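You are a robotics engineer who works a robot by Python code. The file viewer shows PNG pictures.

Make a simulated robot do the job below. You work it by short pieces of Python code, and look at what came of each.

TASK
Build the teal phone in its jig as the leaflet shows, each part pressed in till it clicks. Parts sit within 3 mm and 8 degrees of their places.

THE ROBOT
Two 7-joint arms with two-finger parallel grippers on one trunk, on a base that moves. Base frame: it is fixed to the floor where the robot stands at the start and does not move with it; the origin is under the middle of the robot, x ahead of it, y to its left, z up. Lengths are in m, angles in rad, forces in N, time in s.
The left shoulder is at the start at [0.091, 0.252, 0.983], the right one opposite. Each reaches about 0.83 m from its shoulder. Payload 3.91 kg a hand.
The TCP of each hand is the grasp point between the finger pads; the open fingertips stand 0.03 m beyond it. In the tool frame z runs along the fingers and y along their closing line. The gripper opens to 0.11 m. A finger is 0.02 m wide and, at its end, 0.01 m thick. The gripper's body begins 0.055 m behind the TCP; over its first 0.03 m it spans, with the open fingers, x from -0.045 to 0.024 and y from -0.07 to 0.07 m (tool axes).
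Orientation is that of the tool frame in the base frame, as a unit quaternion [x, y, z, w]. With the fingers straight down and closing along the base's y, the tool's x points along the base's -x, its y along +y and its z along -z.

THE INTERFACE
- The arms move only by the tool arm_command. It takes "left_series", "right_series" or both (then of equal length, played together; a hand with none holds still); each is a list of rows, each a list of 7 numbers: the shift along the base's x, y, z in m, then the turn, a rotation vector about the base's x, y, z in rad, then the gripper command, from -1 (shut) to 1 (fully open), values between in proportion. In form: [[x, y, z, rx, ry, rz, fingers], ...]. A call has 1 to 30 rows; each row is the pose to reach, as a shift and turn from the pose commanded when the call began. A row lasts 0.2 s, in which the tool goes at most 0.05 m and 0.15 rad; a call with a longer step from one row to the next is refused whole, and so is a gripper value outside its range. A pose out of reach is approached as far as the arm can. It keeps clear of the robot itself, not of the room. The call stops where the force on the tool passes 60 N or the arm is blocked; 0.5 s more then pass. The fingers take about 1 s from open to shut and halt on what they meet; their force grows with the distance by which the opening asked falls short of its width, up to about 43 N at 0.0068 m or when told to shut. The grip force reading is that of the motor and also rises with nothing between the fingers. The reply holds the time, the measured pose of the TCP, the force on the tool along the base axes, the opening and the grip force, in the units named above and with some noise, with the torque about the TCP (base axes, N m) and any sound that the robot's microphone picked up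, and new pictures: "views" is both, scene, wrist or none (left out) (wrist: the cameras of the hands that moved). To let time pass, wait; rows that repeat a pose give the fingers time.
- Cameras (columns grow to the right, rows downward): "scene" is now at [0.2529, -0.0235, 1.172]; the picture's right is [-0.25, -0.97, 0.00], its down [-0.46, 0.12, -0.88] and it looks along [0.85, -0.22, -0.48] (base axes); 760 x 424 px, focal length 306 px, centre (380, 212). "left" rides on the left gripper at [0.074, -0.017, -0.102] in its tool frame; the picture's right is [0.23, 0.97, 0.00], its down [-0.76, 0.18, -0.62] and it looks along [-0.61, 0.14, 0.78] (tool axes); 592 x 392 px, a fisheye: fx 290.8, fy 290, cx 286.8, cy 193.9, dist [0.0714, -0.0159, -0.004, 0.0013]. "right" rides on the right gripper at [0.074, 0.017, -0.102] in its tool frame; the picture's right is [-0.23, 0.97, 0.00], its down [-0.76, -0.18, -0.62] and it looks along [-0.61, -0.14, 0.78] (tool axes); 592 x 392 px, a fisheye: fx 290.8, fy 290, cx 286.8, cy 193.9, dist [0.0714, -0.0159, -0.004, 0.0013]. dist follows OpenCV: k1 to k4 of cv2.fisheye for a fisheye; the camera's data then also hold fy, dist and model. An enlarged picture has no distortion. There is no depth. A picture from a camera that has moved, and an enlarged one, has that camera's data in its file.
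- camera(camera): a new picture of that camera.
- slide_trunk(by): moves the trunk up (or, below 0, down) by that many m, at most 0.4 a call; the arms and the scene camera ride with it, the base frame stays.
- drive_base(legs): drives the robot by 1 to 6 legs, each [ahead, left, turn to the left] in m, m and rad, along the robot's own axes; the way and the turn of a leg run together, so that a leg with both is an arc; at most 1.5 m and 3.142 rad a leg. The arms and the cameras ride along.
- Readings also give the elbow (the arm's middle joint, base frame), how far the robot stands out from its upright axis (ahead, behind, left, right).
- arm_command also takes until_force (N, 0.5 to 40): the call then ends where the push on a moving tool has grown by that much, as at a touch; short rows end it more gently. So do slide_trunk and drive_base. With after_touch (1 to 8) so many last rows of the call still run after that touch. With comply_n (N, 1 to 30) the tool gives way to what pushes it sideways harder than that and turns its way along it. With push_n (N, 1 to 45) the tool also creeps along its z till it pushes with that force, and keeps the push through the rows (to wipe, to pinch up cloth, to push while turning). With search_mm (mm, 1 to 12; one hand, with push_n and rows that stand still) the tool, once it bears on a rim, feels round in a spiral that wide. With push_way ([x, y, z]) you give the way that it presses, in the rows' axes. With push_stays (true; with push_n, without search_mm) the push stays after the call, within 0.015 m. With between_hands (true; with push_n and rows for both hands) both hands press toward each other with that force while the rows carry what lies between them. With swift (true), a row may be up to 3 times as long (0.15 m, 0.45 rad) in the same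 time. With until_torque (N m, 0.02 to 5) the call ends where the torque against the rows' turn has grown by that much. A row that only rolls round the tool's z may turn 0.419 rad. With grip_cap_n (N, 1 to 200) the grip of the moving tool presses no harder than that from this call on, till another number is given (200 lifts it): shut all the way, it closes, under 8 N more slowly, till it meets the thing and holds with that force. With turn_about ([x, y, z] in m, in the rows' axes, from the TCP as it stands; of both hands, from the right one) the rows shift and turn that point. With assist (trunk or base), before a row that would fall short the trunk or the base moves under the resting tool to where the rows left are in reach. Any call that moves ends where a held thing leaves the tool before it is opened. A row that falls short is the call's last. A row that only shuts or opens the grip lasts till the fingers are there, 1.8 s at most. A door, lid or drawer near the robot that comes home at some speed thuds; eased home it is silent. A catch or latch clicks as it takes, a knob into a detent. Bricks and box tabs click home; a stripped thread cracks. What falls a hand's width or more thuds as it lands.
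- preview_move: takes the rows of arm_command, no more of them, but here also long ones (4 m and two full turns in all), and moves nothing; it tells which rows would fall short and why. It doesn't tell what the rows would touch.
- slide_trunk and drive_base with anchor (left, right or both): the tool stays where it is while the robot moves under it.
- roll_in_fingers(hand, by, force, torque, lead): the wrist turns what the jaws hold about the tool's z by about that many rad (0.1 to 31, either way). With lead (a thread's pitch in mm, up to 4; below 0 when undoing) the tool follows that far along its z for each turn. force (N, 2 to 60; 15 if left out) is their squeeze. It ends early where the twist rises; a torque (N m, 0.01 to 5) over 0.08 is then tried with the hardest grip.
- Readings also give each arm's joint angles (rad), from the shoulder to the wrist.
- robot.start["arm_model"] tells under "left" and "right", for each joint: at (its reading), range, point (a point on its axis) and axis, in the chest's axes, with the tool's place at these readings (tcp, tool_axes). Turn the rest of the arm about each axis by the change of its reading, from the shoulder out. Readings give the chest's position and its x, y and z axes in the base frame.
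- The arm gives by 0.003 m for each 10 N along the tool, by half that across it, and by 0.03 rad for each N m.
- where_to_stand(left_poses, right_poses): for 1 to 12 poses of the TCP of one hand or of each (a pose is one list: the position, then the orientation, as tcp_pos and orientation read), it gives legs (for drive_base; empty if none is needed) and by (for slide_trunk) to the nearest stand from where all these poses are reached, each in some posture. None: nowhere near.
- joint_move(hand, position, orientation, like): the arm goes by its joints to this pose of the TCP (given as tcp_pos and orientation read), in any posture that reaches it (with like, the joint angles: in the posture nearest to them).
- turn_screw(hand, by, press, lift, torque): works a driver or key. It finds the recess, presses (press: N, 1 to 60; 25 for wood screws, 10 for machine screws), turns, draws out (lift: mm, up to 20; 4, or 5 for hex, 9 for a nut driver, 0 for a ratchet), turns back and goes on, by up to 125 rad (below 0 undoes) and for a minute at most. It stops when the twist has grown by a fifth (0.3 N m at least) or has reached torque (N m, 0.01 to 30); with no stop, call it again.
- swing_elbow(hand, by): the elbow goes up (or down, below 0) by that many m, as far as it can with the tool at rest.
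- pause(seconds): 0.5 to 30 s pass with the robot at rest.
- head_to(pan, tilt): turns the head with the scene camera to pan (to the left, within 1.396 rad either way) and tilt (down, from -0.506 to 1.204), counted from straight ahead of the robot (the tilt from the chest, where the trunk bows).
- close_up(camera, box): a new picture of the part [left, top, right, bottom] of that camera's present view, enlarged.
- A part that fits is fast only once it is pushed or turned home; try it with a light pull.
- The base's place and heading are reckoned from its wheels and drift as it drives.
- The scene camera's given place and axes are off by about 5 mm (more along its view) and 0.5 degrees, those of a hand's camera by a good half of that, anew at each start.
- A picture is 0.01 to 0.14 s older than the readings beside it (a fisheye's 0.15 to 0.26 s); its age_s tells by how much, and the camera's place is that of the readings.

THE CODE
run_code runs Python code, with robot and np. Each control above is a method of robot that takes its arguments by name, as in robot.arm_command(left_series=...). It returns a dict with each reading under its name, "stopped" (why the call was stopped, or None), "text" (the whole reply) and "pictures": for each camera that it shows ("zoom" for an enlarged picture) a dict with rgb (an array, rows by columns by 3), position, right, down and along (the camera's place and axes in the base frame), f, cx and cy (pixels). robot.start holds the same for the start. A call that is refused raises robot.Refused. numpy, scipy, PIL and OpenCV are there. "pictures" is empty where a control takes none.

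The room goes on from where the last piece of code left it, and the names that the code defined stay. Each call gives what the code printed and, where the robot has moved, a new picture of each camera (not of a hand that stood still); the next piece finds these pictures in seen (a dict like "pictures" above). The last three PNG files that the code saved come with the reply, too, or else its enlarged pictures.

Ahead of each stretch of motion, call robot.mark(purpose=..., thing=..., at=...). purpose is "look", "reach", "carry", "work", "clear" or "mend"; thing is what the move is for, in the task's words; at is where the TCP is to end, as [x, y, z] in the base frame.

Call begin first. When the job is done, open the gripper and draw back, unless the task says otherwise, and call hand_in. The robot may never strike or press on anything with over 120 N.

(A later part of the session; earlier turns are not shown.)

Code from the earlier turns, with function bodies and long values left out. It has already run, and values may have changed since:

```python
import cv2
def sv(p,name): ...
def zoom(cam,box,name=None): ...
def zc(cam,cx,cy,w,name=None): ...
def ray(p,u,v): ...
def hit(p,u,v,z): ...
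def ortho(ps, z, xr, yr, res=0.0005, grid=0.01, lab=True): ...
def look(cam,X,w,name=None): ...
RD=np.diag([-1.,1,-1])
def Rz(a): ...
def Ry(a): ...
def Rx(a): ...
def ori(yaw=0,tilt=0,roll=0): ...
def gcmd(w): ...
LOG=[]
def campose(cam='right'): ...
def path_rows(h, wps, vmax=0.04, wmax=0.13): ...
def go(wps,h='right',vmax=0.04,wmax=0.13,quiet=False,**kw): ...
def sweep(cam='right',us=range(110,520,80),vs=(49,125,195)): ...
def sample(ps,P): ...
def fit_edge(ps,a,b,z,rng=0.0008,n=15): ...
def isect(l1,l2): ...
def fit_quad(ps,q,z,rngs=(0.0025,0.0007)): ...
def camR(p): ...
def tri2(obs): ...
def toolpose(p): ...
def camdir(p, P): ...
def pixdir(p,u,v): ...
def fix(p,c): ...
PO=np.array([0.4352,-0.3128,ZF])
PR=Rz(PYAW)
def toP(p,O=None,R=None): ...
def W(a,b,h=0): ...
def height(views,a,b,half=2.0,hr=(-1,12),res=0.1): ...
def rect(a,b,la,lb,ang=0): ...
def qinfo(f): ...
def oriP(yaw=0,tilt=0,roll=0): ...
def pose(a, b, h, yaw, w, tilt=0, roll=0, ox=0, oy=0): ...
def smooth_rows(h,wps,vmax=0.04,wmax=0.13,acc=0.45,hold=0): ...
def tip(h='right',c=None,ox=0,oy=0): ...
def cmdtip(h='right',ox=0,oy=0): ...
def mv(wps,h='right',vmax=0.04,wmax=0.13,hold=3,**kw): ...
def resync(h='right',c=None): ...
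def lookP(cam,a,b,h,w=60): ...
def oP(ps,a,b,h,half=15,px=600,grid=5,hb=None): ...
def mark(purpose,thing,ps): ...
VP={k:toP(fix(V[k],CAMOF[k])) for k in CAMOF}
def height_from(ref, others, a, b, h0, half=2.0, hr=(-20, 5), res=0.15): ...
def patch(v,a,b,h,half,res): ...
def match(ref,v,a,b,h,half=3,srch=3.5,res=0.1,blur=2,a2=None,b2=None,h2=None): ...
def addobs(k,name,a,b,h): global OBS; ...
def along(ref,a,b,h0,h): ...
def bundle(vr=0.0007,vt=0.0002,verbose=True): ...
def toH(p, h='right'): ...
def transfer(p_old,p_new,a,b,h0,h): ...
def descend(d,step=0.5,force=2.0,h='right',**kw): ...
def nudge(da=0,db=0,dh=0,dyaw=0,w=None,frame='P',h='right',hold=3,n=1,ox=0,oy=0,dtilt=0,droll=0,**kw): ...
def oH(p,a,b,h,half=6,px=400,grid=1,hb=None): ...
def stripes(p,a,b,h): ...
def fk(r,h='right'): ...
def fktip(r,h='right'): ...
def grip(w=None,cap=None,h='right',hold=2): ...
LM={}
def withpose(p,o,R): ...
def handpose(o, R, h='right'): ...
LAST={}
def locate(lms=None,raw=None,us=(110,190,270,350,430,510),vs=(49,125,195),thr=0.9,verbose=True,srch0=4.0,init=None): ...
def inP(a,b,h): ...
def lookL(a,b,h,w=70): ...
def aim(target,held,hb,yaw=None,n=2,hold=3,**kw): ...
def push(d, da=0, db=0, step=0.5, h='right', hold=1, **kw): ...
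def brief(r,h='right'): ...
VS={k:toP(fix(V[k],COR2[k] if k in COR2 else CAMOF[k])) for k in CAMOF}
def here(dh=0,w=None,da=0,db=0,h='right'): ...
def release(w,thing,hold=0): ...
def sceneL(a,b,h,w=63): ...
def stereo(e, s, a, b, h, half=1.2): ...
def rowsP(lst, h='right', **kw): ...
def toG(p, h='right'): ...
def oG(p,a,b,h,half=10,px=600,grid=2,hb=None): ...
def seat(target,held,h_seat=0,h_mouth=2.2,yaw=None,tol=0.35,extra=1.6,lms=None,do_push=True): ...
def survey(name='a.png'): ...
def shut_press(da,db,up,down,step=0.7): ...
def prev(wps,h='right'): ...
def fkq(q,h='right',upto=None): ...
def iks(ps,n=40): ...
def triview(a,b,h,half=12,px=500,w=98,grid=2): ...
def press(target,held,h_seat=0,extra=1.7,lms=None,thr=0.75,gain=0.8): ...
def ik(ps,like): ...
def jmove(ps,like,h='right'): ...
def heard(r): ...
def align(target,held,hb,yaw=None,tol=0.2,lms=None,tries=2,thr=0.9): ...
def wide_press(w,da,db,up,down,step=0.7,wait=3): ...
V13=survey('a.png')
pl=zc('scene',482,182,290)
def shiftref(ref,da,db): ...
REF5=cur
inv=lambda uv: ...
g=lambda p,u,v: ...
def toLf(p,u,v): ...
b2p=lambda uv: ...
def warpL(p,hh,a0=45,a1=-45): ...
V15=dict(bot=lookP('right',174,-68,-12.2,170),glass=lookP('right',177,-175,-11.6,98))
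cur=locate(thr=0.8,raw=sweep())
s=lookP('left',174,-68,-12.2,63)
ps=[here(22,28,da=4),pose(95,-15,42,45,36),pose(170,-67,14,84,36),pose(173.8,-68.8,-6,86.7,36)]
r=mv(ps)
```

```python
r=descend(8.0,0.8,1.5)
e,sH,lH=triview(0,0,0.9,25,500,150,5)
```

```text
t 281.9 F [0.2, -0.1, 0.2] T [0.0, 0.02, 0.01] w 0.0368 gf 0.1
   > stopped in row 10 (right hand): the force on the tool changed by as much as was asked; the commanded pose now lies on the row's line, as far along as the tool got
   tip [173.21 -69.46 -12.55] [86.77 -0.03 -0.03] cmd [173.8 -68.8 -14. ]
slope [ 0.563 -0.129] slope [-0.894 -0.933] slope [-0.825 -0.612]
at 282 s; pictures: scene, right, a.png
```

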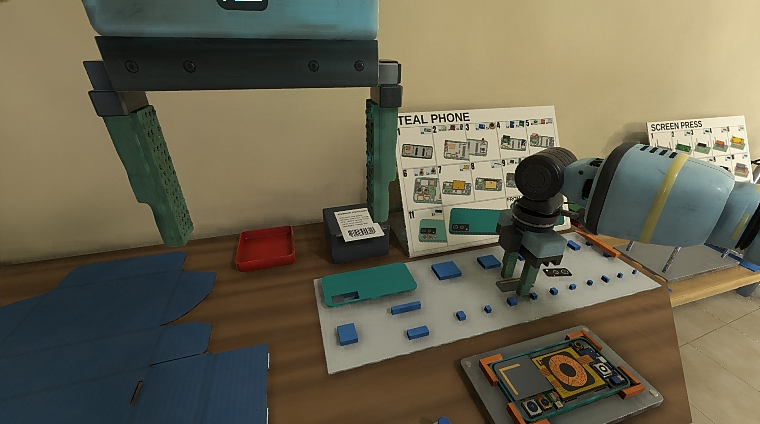

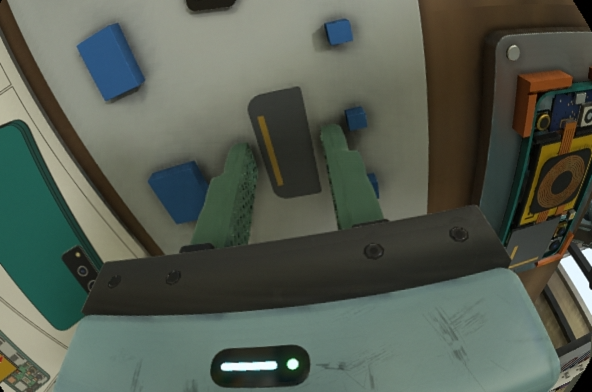

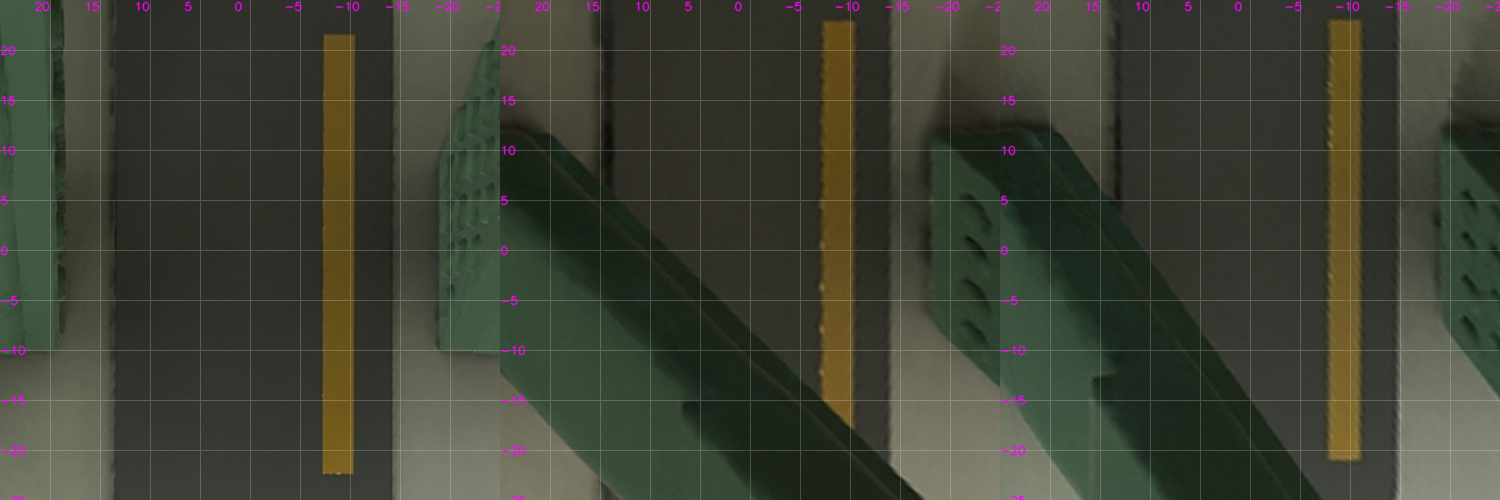

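```python
r=rowsP([(0,0,-0.3,None),(0,0,-0.3,0),(0,0,-0.3,0),(0,0,-0.3,0)],grip_cap_n=6)
e,sH,lH=triview(0,0,0.9,38,500,150,5)
```

```text
t 283.6 F [-0.17, 0.38, -0.01] T [0.02, 0.02, -0.02] w 0.0275 gf 5.7
   fk [172.88 -69.12 -12.67] [86.75 -0.07 -0.03] cmd [173.8  -68.8  -12.85]
slope [ 0.563 -0.129] slope [-0.894 -0.932] slope [-0.825 -0.612]
at 284 s; pictures: scene, right, a.png
```

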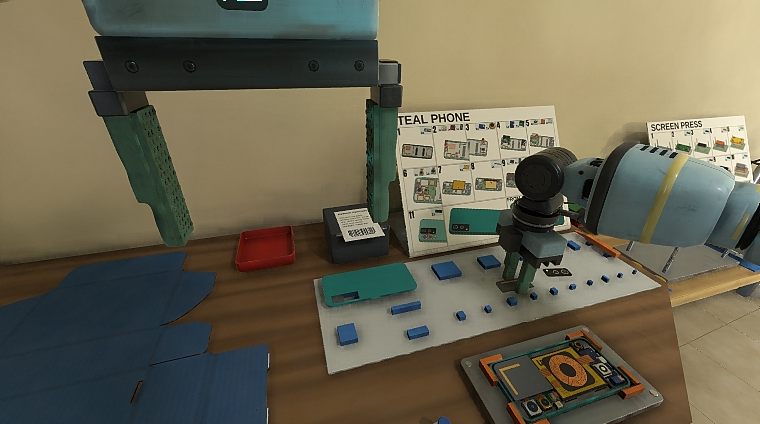

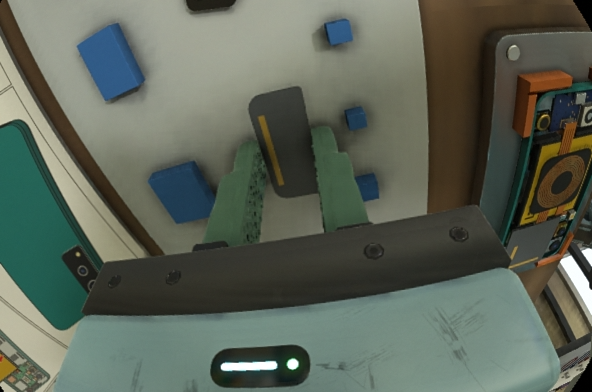

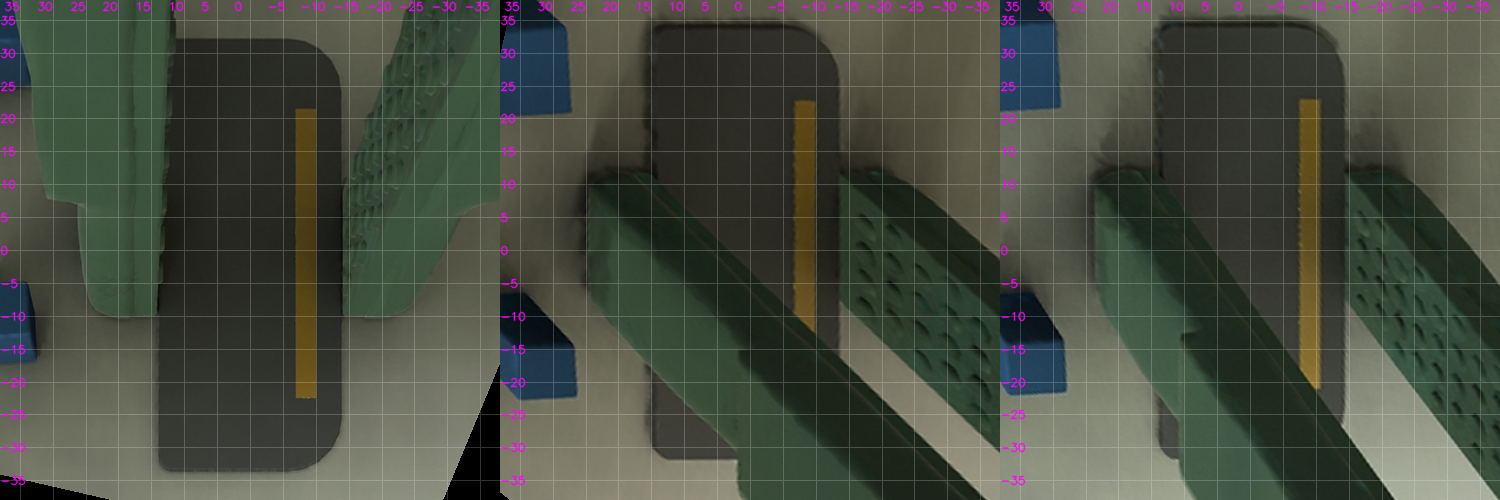

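```python
print([k for k in r if k not in('text','pictures')], list(r['right']) if isinstance(r.get('right'),dict) else '')
V16=dict(glass=lookP('right',177,-175,-11.6,130))
ps=[here(12),pose(95,-66,32,45,0),pose(5,-63,20,2,0),pose(2.6,-62.8,10.5,0,0)]
mark('carry','bottom antenna cover',ps[-1])
r=nudge(0,0,8,n=2,hold=2)
e1=lookP('right',173.5,-69,-4,150); sv(np.hstack([oH(e,0,0,0.7,38,500,5),oH(e1,0,0,0.7,38,500,5)]),'a.png')
```

```text
['stopped', 'clock', 'left_tcp_pos', 'left_orientation', 'left_contact_force', 'left_mean force', 'left_torque', 'left_grip_width', 'left_grasp_force', 'left_joint angles', 'left_elbow', 'right_tcp_pos', 'right_orientation', 'right_contact_force', 'right_mean force', 'right_torque', 'right_grip_width', 'right_grasp_force', 'right_joint angles', 'right_elbow', "right joints allow a turn about the tool's z of", 'trunk travel left (down, up)', 'robot x, y, heading', 'stands out', 'chest position', 'chest axes', 'head pan, tilt'] 
t 284.5 F [-0.02, 0.12, -0.02] T [-0.01, 0.02, -0.02] w 0.0273 gf 5.5
   tip [173.19 -68.63  -6.03] [86.8  -0.04 -0.06] cmd [173.8  -68.8   -4.85]
at 285 s; pictures: scene, right, a.png
```

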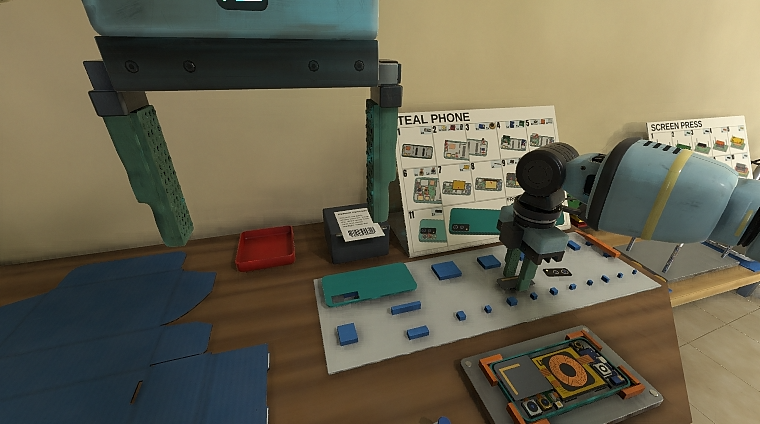

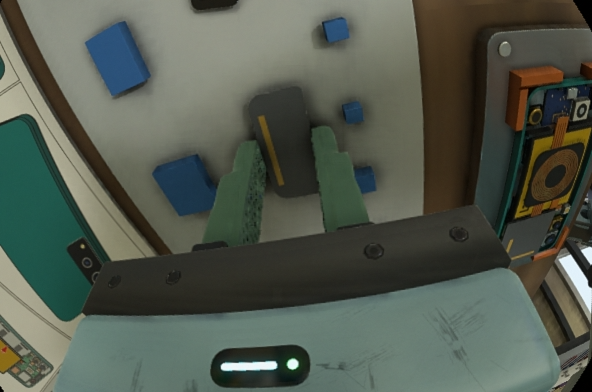

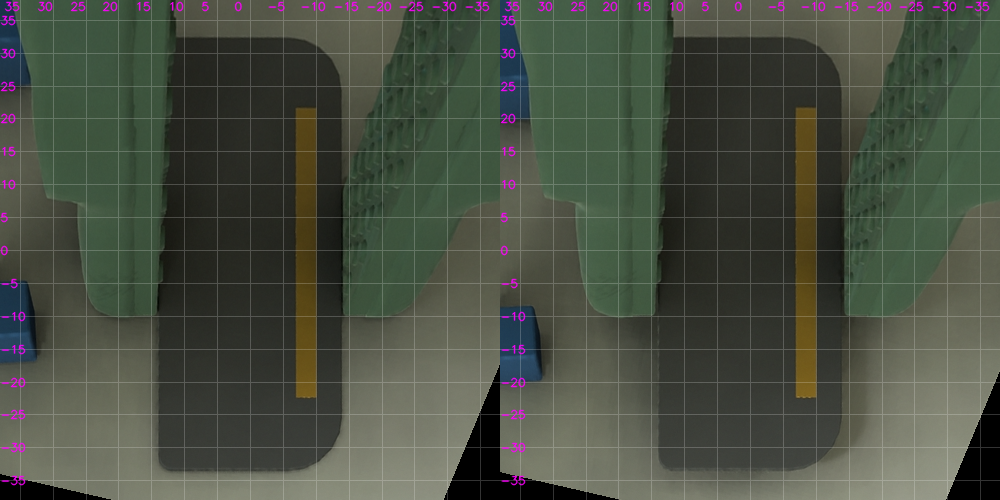

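```python
ps=[here(18,da=-4),pose(95,-66,34,45,0),pose(6,-63,22,2,0),pose(2.4,-63.0,10.5,0,0)]
mark('carry','bottom antenna cover',ps[-1]); r=mv(ps)
for n in ('jk0','jk1','spk','mot','ea1'): LM.pop(n,None)
LM.update(cam0=(REF5,-24.7,61.2,5.9,2.5),cam1=(REF5,-24.7,43.35,5.9,2.2))
cur=locate(thr=0.8,raw=sweep()); print(LAST['used'])
e=lookP('right',0,-65,11,150); sv(oH(e,0,0,0.7,38,760,5),'a.png'); sv(oP(cur,0,0,5.9,48,800,5,90),'b.png')
```

```text
t 288.2 F [0.41, 0.23, -0.02] T [-0.02, -0.01, 0.05] w 0.0273 gf 5.5
   tip [  0.81 -63.38  12.52] [-0.02  0.54 -0.06] cmd [  2.4 -63.   10.5]
located 10 med err 0.072 max 0.37 tip [  0.63 -64.32  12.3 ] [-0.09  0.33 -0.06] tip-cmd [-1.77 -1.32  1.8 ]
{'pin2': np.float64(0.05), 'fl': np.float64(0.08), 'oc0': np.float64(0.04), 'oc1': np.float64(0.21), 'oc3': np.float64(0.37), 'oe0': np.float64(0.18), 'lab0': np.float64(0.06), 'lab1': np.float64(0.15), 'cam0': np.float64(0.07), 'cam1': np.float64(0.05)}
at 288 s; pictures: scene, right, a.png, b.png
```

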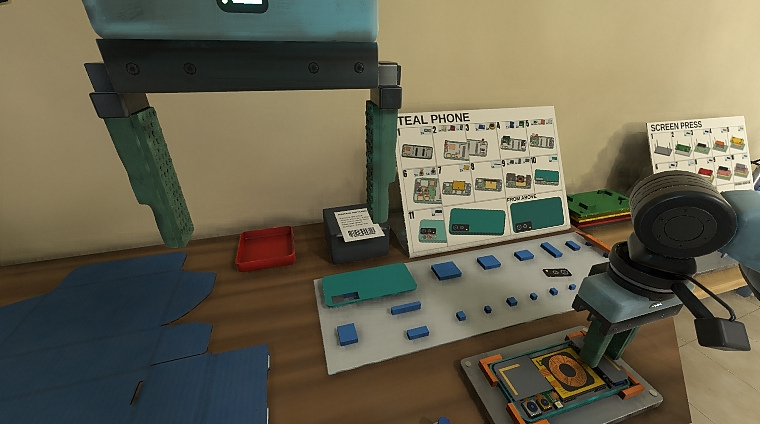

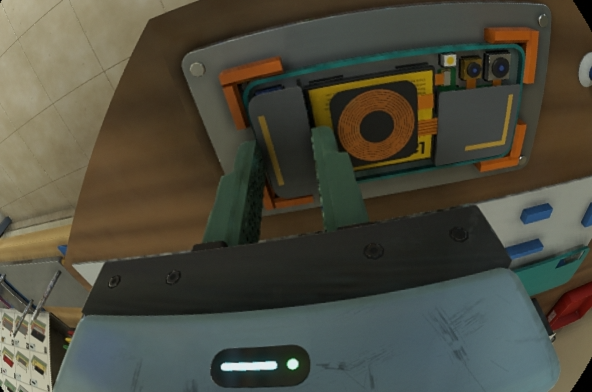

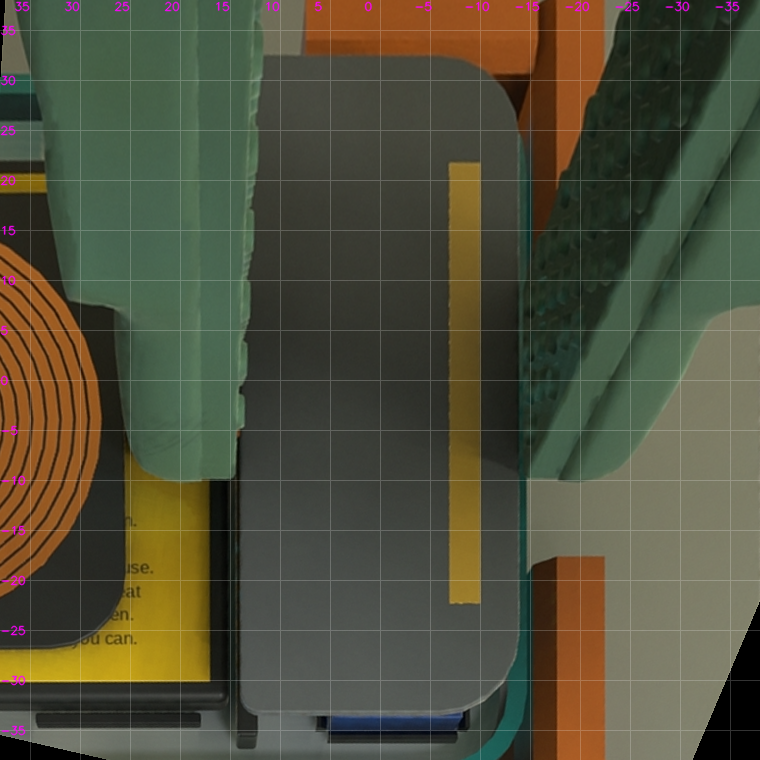

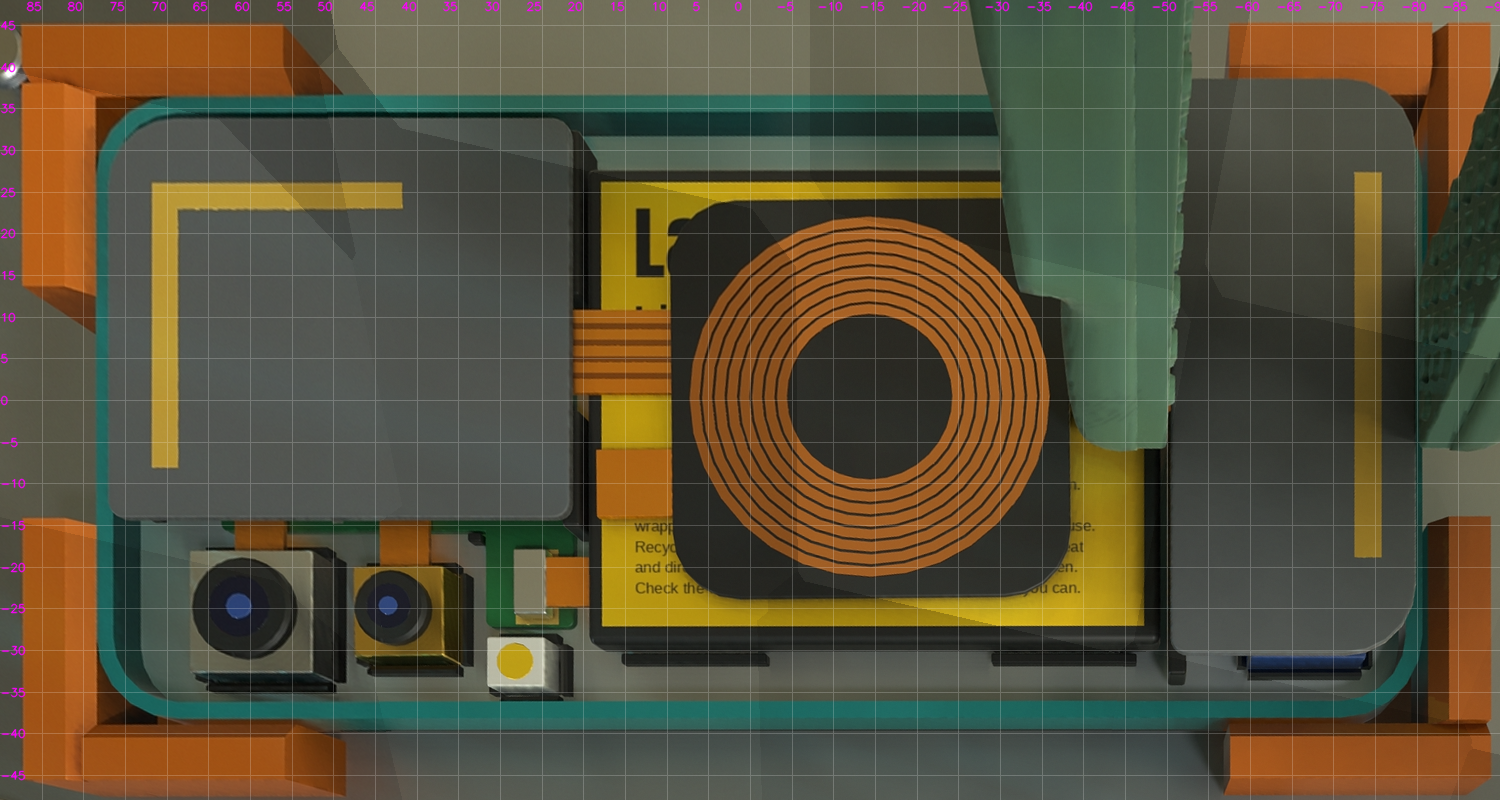

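```python
HELD=(-0.35,0,-0.2); TG=(0.25,-64.8)
ok=align(TG,HELD,7.3,0.0,tol=0.55,tries=2,thr=0.8); print(ok)
if ok:
    mark('work','bottom antenna cover',here(-3)); r=press(TG,HELD,5.0,extra=1.3,thr=0.8); print(heard(r))
s=lookP('scene',0,-65,6,110); sv(s['rgb'],'a.png')
```

```text
step [-0.03 -0.48 -4.8 ] 0.09
t 289.3 F [-0.09, -0.34, 0.48] T [-0.01, 0.01, 0.01] w 0.0273 gf 5.5
   tip [  1.44 -63.35   6.12] [ 0.04  0.02 -0.19] cmd [  2.37 -63.48   5.7 ]
located 10 med err 0.073 max 0.37 tip [  1.84 -64.46   6.31] [-0.   -0.19 -0.17] tip-cmd [-0.53 -0.98  0.61]
part [  1.49 -64.46   6.11]
step [-1.24 -0.34  1.19] 0
t 290.2 F [-0.02, -0.01, 0.46] T [-0.01, 0.02, 0.02] w 0.0273 gf 5.2
   tip [  1.28 -63.96   6.76] [ 0.01 -0.1  -0.13] cmd [  1.13 -63.82   6.89]
located 10 med err 0.069 max 0.37 tip [  0.91 -64.34   7.3 ] [-0.01 -0.19 -0.17] tip-cmd [-0.22 -0.52  0.41]
part [  0.57 -64.34   7.1 ]
True
t 292.1 F [1.41, -1.02, 5.07] T [0.06, 0.02, -0.02] w 0.0273 gf 5.9
   > heard: snap
   fk [  0.94 -64.75   5.4 ] [-0.25 -0.2  -0.08] cmd [  0.87 -64.19   3.49]
located 10 med err 0.051 max 0.31 tip [  0.59 -64.72   5.21] [-0.04 -0.24 -0.09] tip-cmd [-0.28 -0.53  1.72]
part [  0.24 -64.72   5.01]
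True
at 292 s; pictures: scene, right, a.png
```

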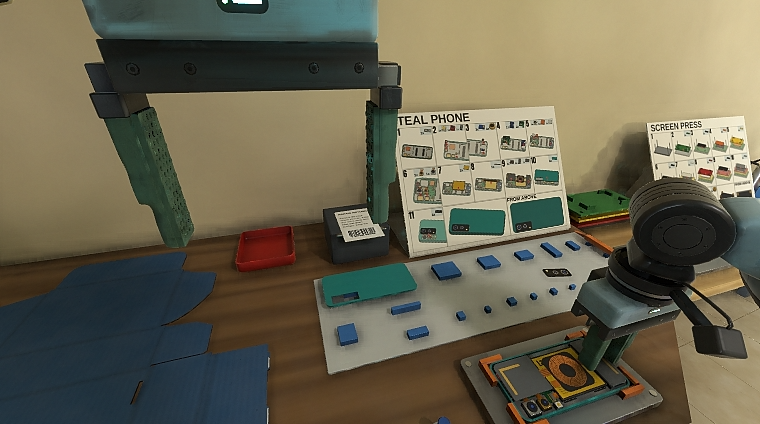

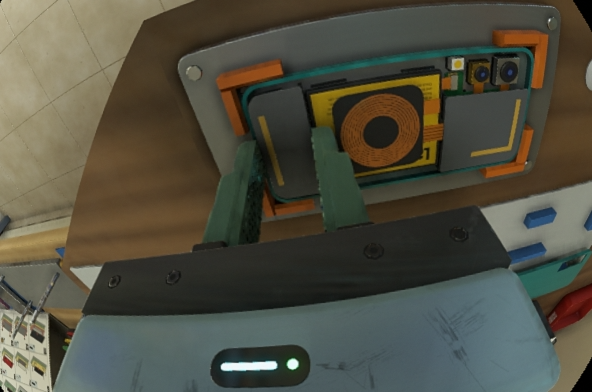

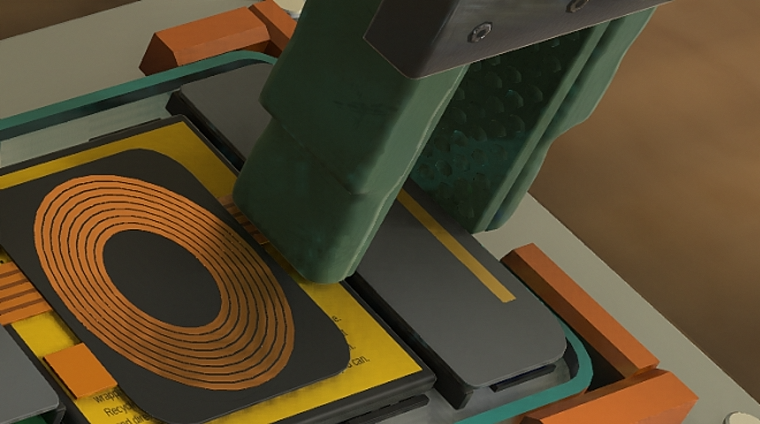

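```python
s=lookP('scene',243,190,0,130); l=lookP('left',243,190,0,130)
sv(np.vstack([oP(s,243,190,-2,50,600,10,100),oP(l,243,190,-2,50,600,10,100)]),'a.png')
sv(s['rgb'],'b.png')
for p in (s,l):
    print(p['position']*1e3); q=fit_quad(p,rect(243,190,75.5,161,0),-0.002,rngs=(0.004,0.001)); print(None if q is None else (qinfo(q),(q*1e3).round(1)))
r=robot.camera(camera='left'); sv(r['pictures']['left']['rgb'],'c.png')
```

```text
[-166.6989  294.6493  374.5367]
((array([243.17, 189.71]), array([162.63,  78.44, 162.8 ,  71.7 ]), -0.92), array([[280.9, 271. ],
       [280.5, 108.3],
       [202.1, 108.4],
       [209.2, 271.1]]))
[-64.8628 291.3936 409.1188]
((array([241.37, 189.56]), array([160.44,  75.55, 164.68,  80.06]), 0.99), array([[280.4, 270.8],
       [280.1, 110.4],
       [204.7, 106.2],
       [200.3, 270.8]]))
at 292 s; pictures: a.png, b.png, c.png
```

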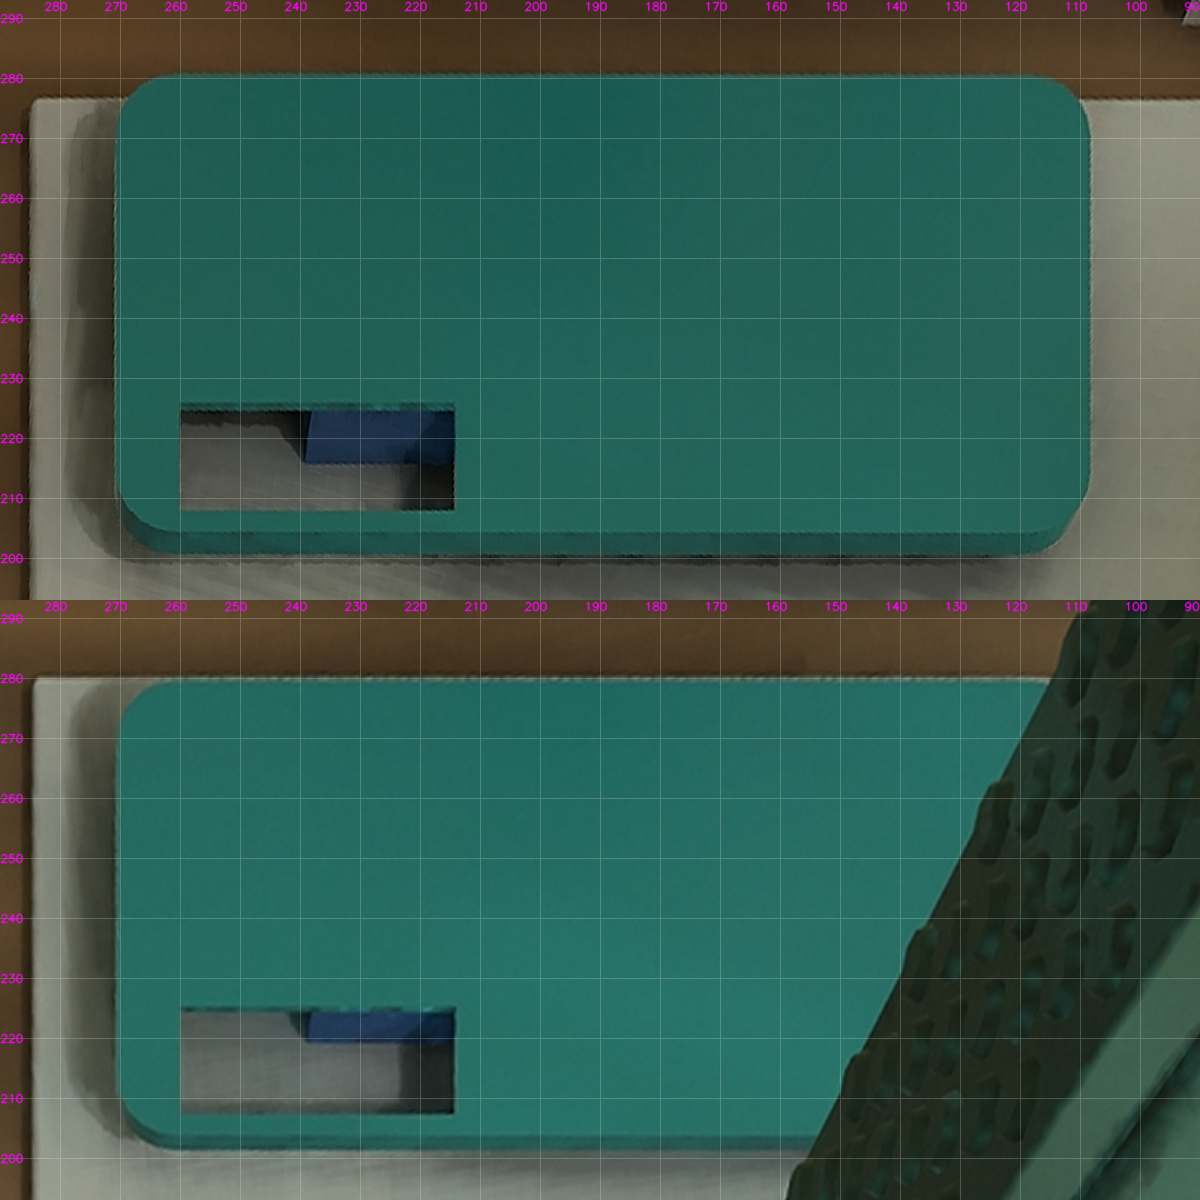

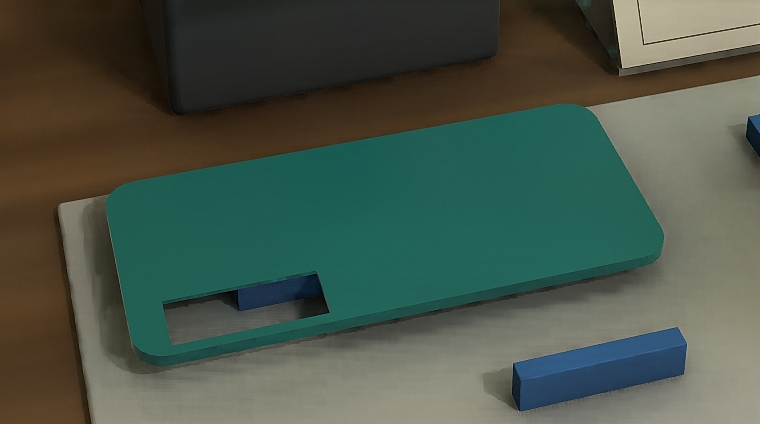

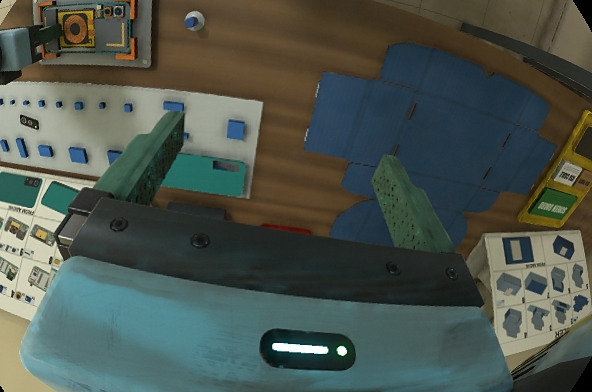

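```python
mark('clear','bottom antenna cover',here(15))
r=rowsP([(0,0,1.4,None),(0,0,1.4,31)])
ps=[here(20,34,da=2),pose(115,55,48,45,86),pose(234,184,24,88,86),pose(241.3,190,8,90,86)]
print(prev(ps))
```

```text
t 293.1 F [-0.1, -1.9, 3.7] T [0.0, -0.01, -0.02] w 0.0312 gf 0.1
   fk [  0.86 -64.51   5.6 ] [ 0.28 -0.24 -0.05] cmd [  0.87 -64.19   4.89]
every row is in reach
at 293 s; pictures: scene, right
```

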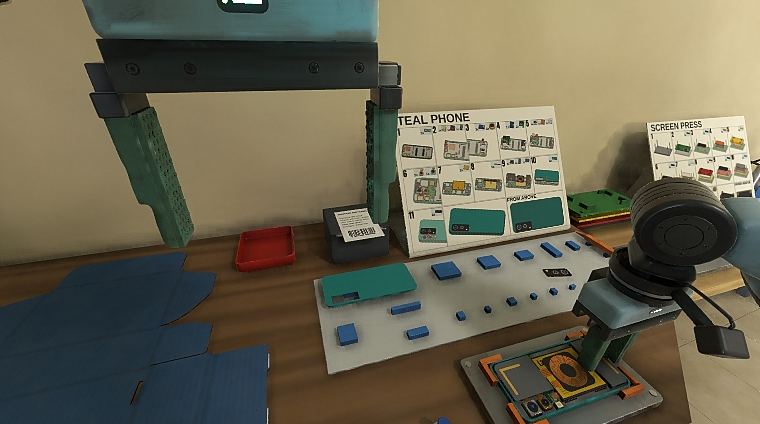

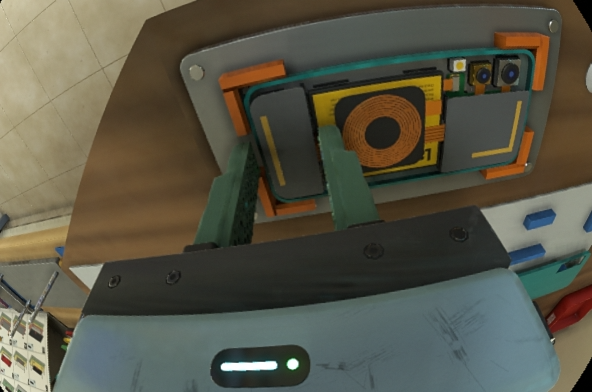

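```python
ps=[here(20),pose(115,55,48,45,86),pose(234,184,24,88,86),pose(241.3,190,8,90,86)]
mark('reach','back cover',ps[-1]); r=mv(ps)
print(r['right_joint angles'],r['right_elbow'])
def tri2v(a,b,h,half,hb,px=700,grid=5):
    c=campose(); t_,R_=toolpose(c); OH=t_+R_@[0,0,0.03]; RH=R_@RD.T; X=PR.T@(OH+RH@np.array([a,b,h])/1e3-PO)*1e3
    e=[toP(fix(p,'right'),OH,RH) for p in sweep()]
    s=lookP('scene',*X,170); l=lookP('left',*X,130)
    sH=toP(fix(s['raw'],'scene'),OH,RH); lH=toP(fix(l['raw'],'left'),OH,RH)
    for p in (e[0],sH,lH): print('cam',(p['position']*1e3).round(0),end=' ')
    print(); sv(np.hstack([oP(p,a,b,h,half,px,grid,hb) for p in (e,sH,lH)]),'a.png'); return e,sH,lH
e,sH,lH=tri2v(0,0,-7,90,52,900,10)
s=lookP('scene',0,0,5,190); sv(s['rgb'],'b.png')
```

```text
t 297.2 F [-13.49, -5.52, 5.87] T [0.15, -0.58, -0.19] w 0.0849 gf 0.1
   tip [237.75 189.16   9.51] [89.88 -0.   -0.68] cmd [241.3 190.    8. ]
[2.34, 0.237, -1.695, 1.004, 1.723, -1.552, -0.859] [0.4179, -0.3009, 1.0213]
cam [-76.  17. 135.] cam [104. 402. 370.] cam [103. 299. 403.]
at 297 s; pictures: scene, right, a.png, b.png
```

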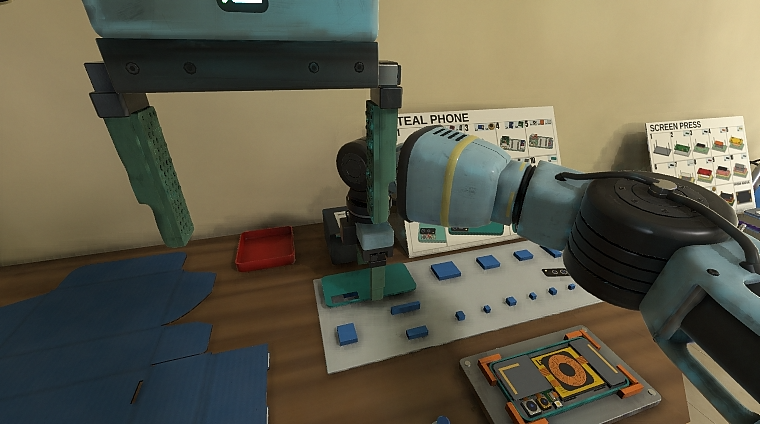

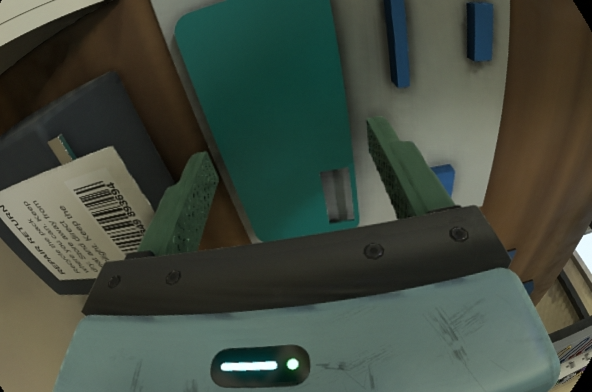

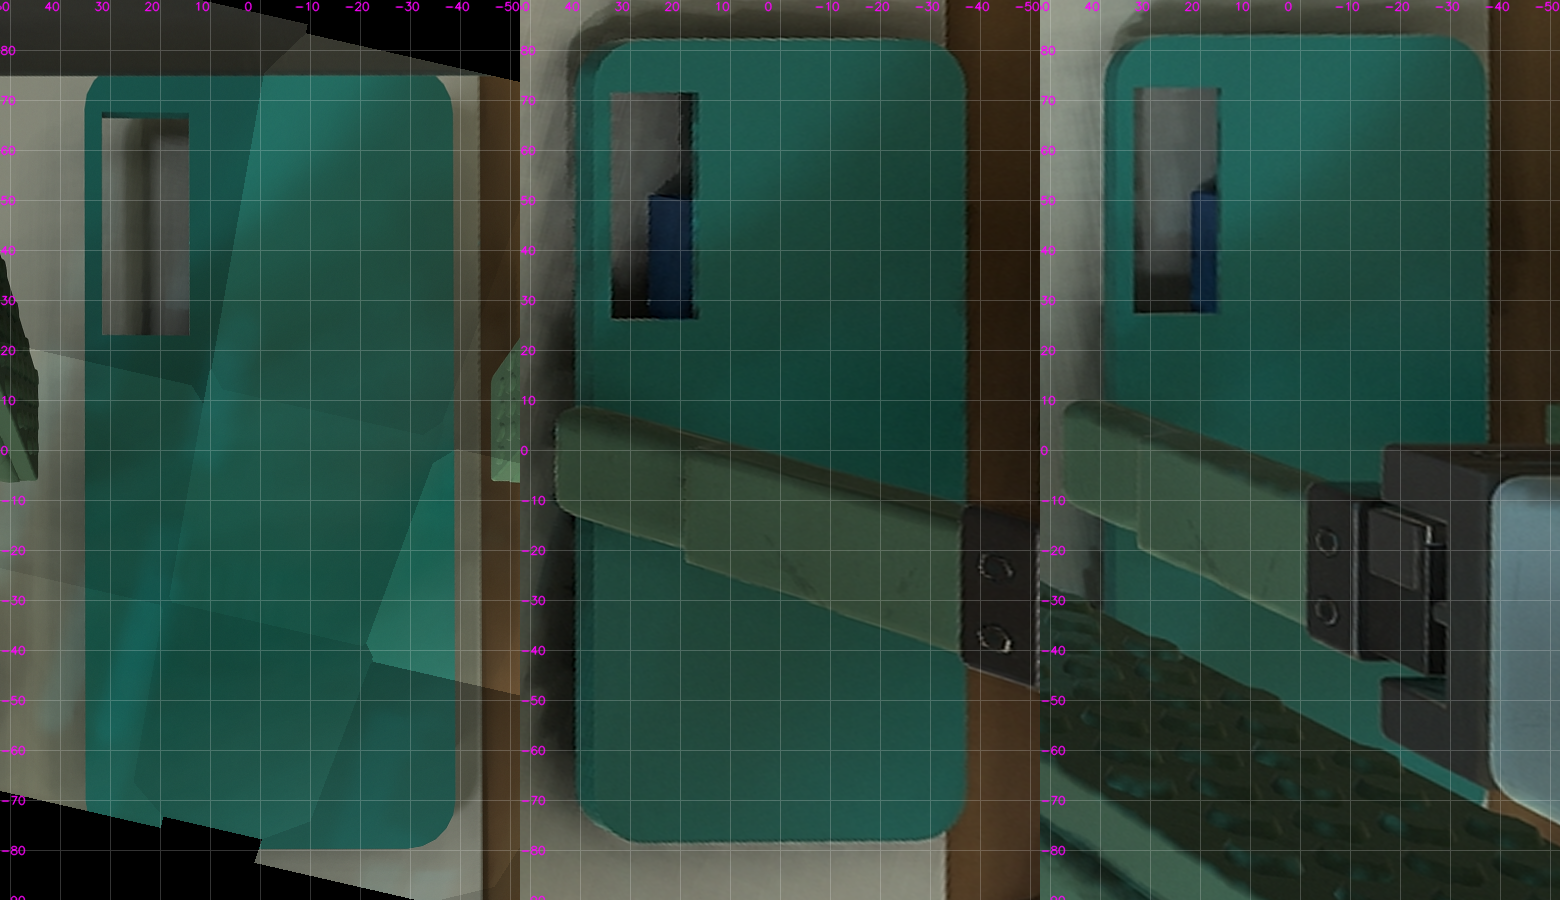

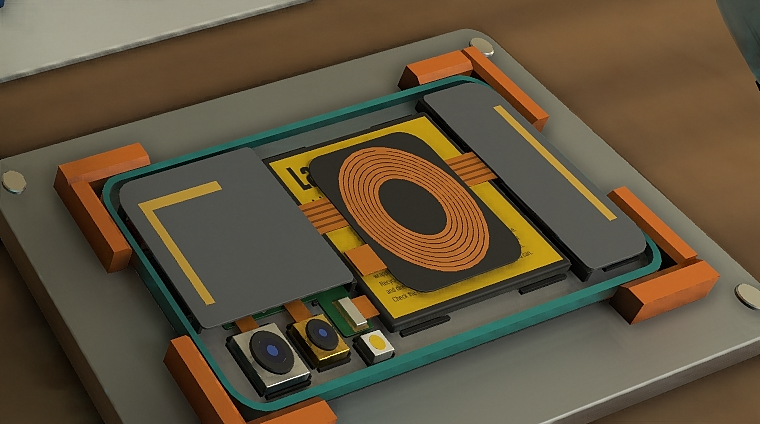

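```python
z=zoom('right',[0,60,260,320]); sv(z['rgb'],'a.png')
z=zc('scene',360,240,130); sv(z['rgb'],'b.png')
r=robot.camera(camera='right'); print(r['text'][:600])
print([ (i,l_[0]['clock'],list(l_[0]['pictures'])) for i,l_ in enumerate(LOG[-3:])], list(VS), list(VP))
```

```text
taken
[(0, 292.1, []), (1, 293.1, []), (2, 297.2, [])] ['s0', 's2b', 'S0', 'L0', 's1', 's2', 's3'] ['s0', 's2b', 'S0', 'L0', 's1', 's2', 's3']
at 297 s; pictures: a.png, b.png
```

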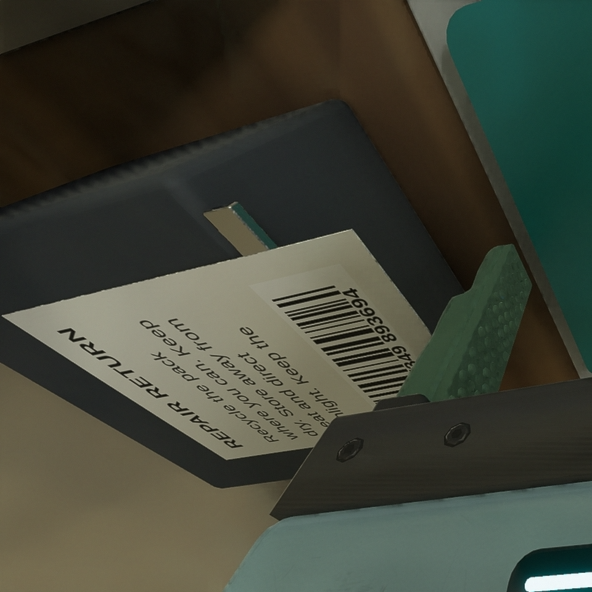

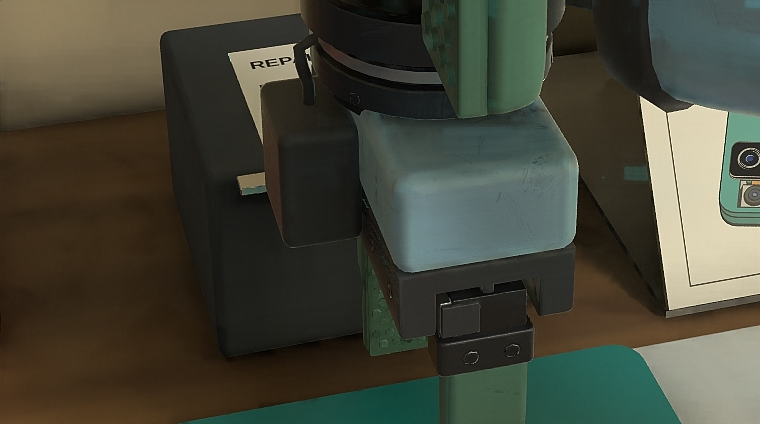

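```python
zr=zoom('right',[0,60,260,320]); zrP=toP(fix(zr,'right')); plP=toP(fix(pl,'scene'))
def trix(lst):
    A=np.zeros((3,3));b=np.zeros(3)
    for p,u,v in lst:
        o,d=ray(p,u,v); M=np.eye(3)-np.outer(d,d); A+=M; b+=M@o
    X=np.linalg.solve(A,b); return X*1e3,[round(float(np.linalg.norm(np.cross(X-ray(p,u,v)[0],ray(p,u,v)[1]))*1e3),2) for p,u,v in lst]
X,er=trix([(zrP,353,230),(plP,125,351)]); print(X,er)
print(hit(plP,19,369,X[2]/1e3)*1e3, hit(zrP,432,330,X[2]/1e3)*1e3, hit(zrP,1,316,X[2]/1e3)*1e3,hit(zrP,227,459,X[2]/1e3)*1e3)
zP=toP(fix(z,'scene')); print('printer foot now',hit(zP,222,357,-0.015)*1e3)
sv(np.hstack([oP(V13,335,225,-15,30,600,5),oP(zP,335,225,-15,30,600,5)]),'a.png')
# finger's outer profile from the picture at yaw 0 (plane a_H=-10)
eH=e
hh,bb=np.meshgrid(np.arange(90,-5,-0.125),np.arange(80,30,-0.125),indexing='ij')
I=sample(eH,np.stack([np.full_like(hh,-10.5),bb,hh],-1)/1e3); I=np.nan_to_num(I).astype(np.uint8).copy()
for h_ in range(0,90,10): y=int((90-h_)*8); cv2.line(I,(0,y),(400,y),(255,0,255),1); cv2.putText(I,str(h_),(0,y),0,0.5,(255,0,255),1)
for b_ in range(35,80,5): x=int((80-b_)*8); cv2.line(I,(x,0),(x,800),(255,0,255),1); cv2.putText(I,str(b_),(x,12),0,0.5,(255,0,255),1)
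sv(I,'b.png')
```

```text
[294.0095 144.4195  58.4509] [0.28, 0.28]
[292.7194 222.0724  58.4509] [291.8061 176.8159  58.4509] [407.3035 146.1304  58.4509] [404.5259 220.5228  58.4509]
printer foot now [326.2846 241.6581 -15.    ]
at 297 s; pictures: a.png, b.png
```

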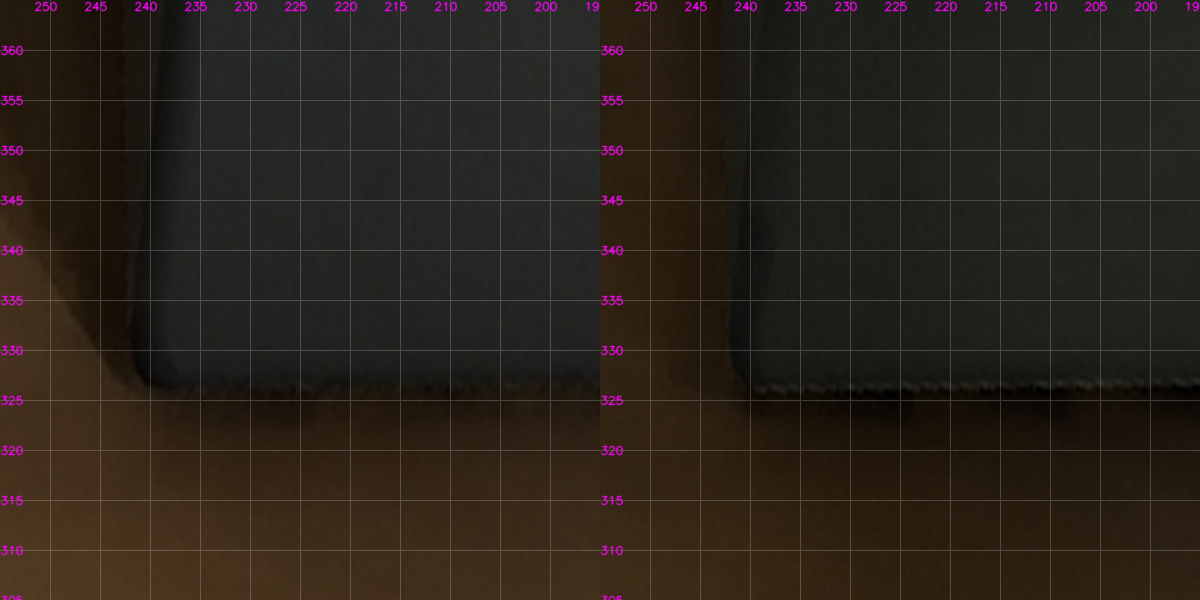

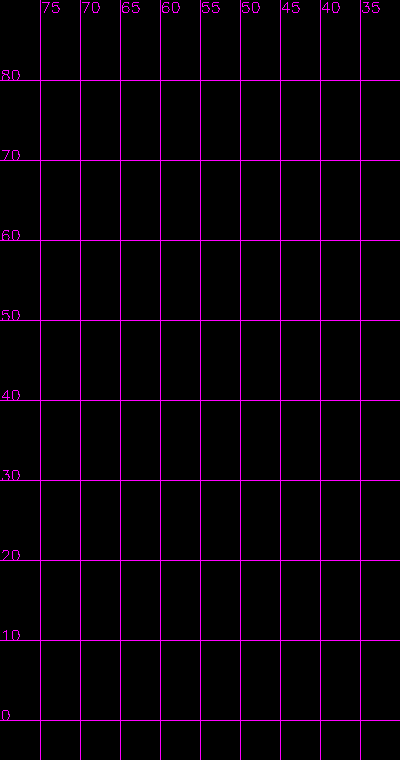

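```python
ps=[pose(238.8,190,4,90,82,roll=-3)]
print(prev(ps), (PR.T@ps[0][1])[:,2])
mark('mend','back cover',ps[-1]); r=mv(ps)
e,sH,lH=tri2v(0,0,-5,90,52,900,10)
```

```text
every row is in reach [ 0.0523  0.     -0.9986]
t 298.3 F [-0.44, -0.25, 0.03] T [-0.04, 0.02, 0.0] w 0.0817 gf 0.1
   tip [239.16 190.86   2.8 ] [89.98 -0.01 -2.8 ] cmd [238.8 190.    4. ]
cam [-76.  17. 135.] cam [104. 387. 391.] cam [101. 283. 420.]
at 298 s; pictures: scene, right, a.png
```

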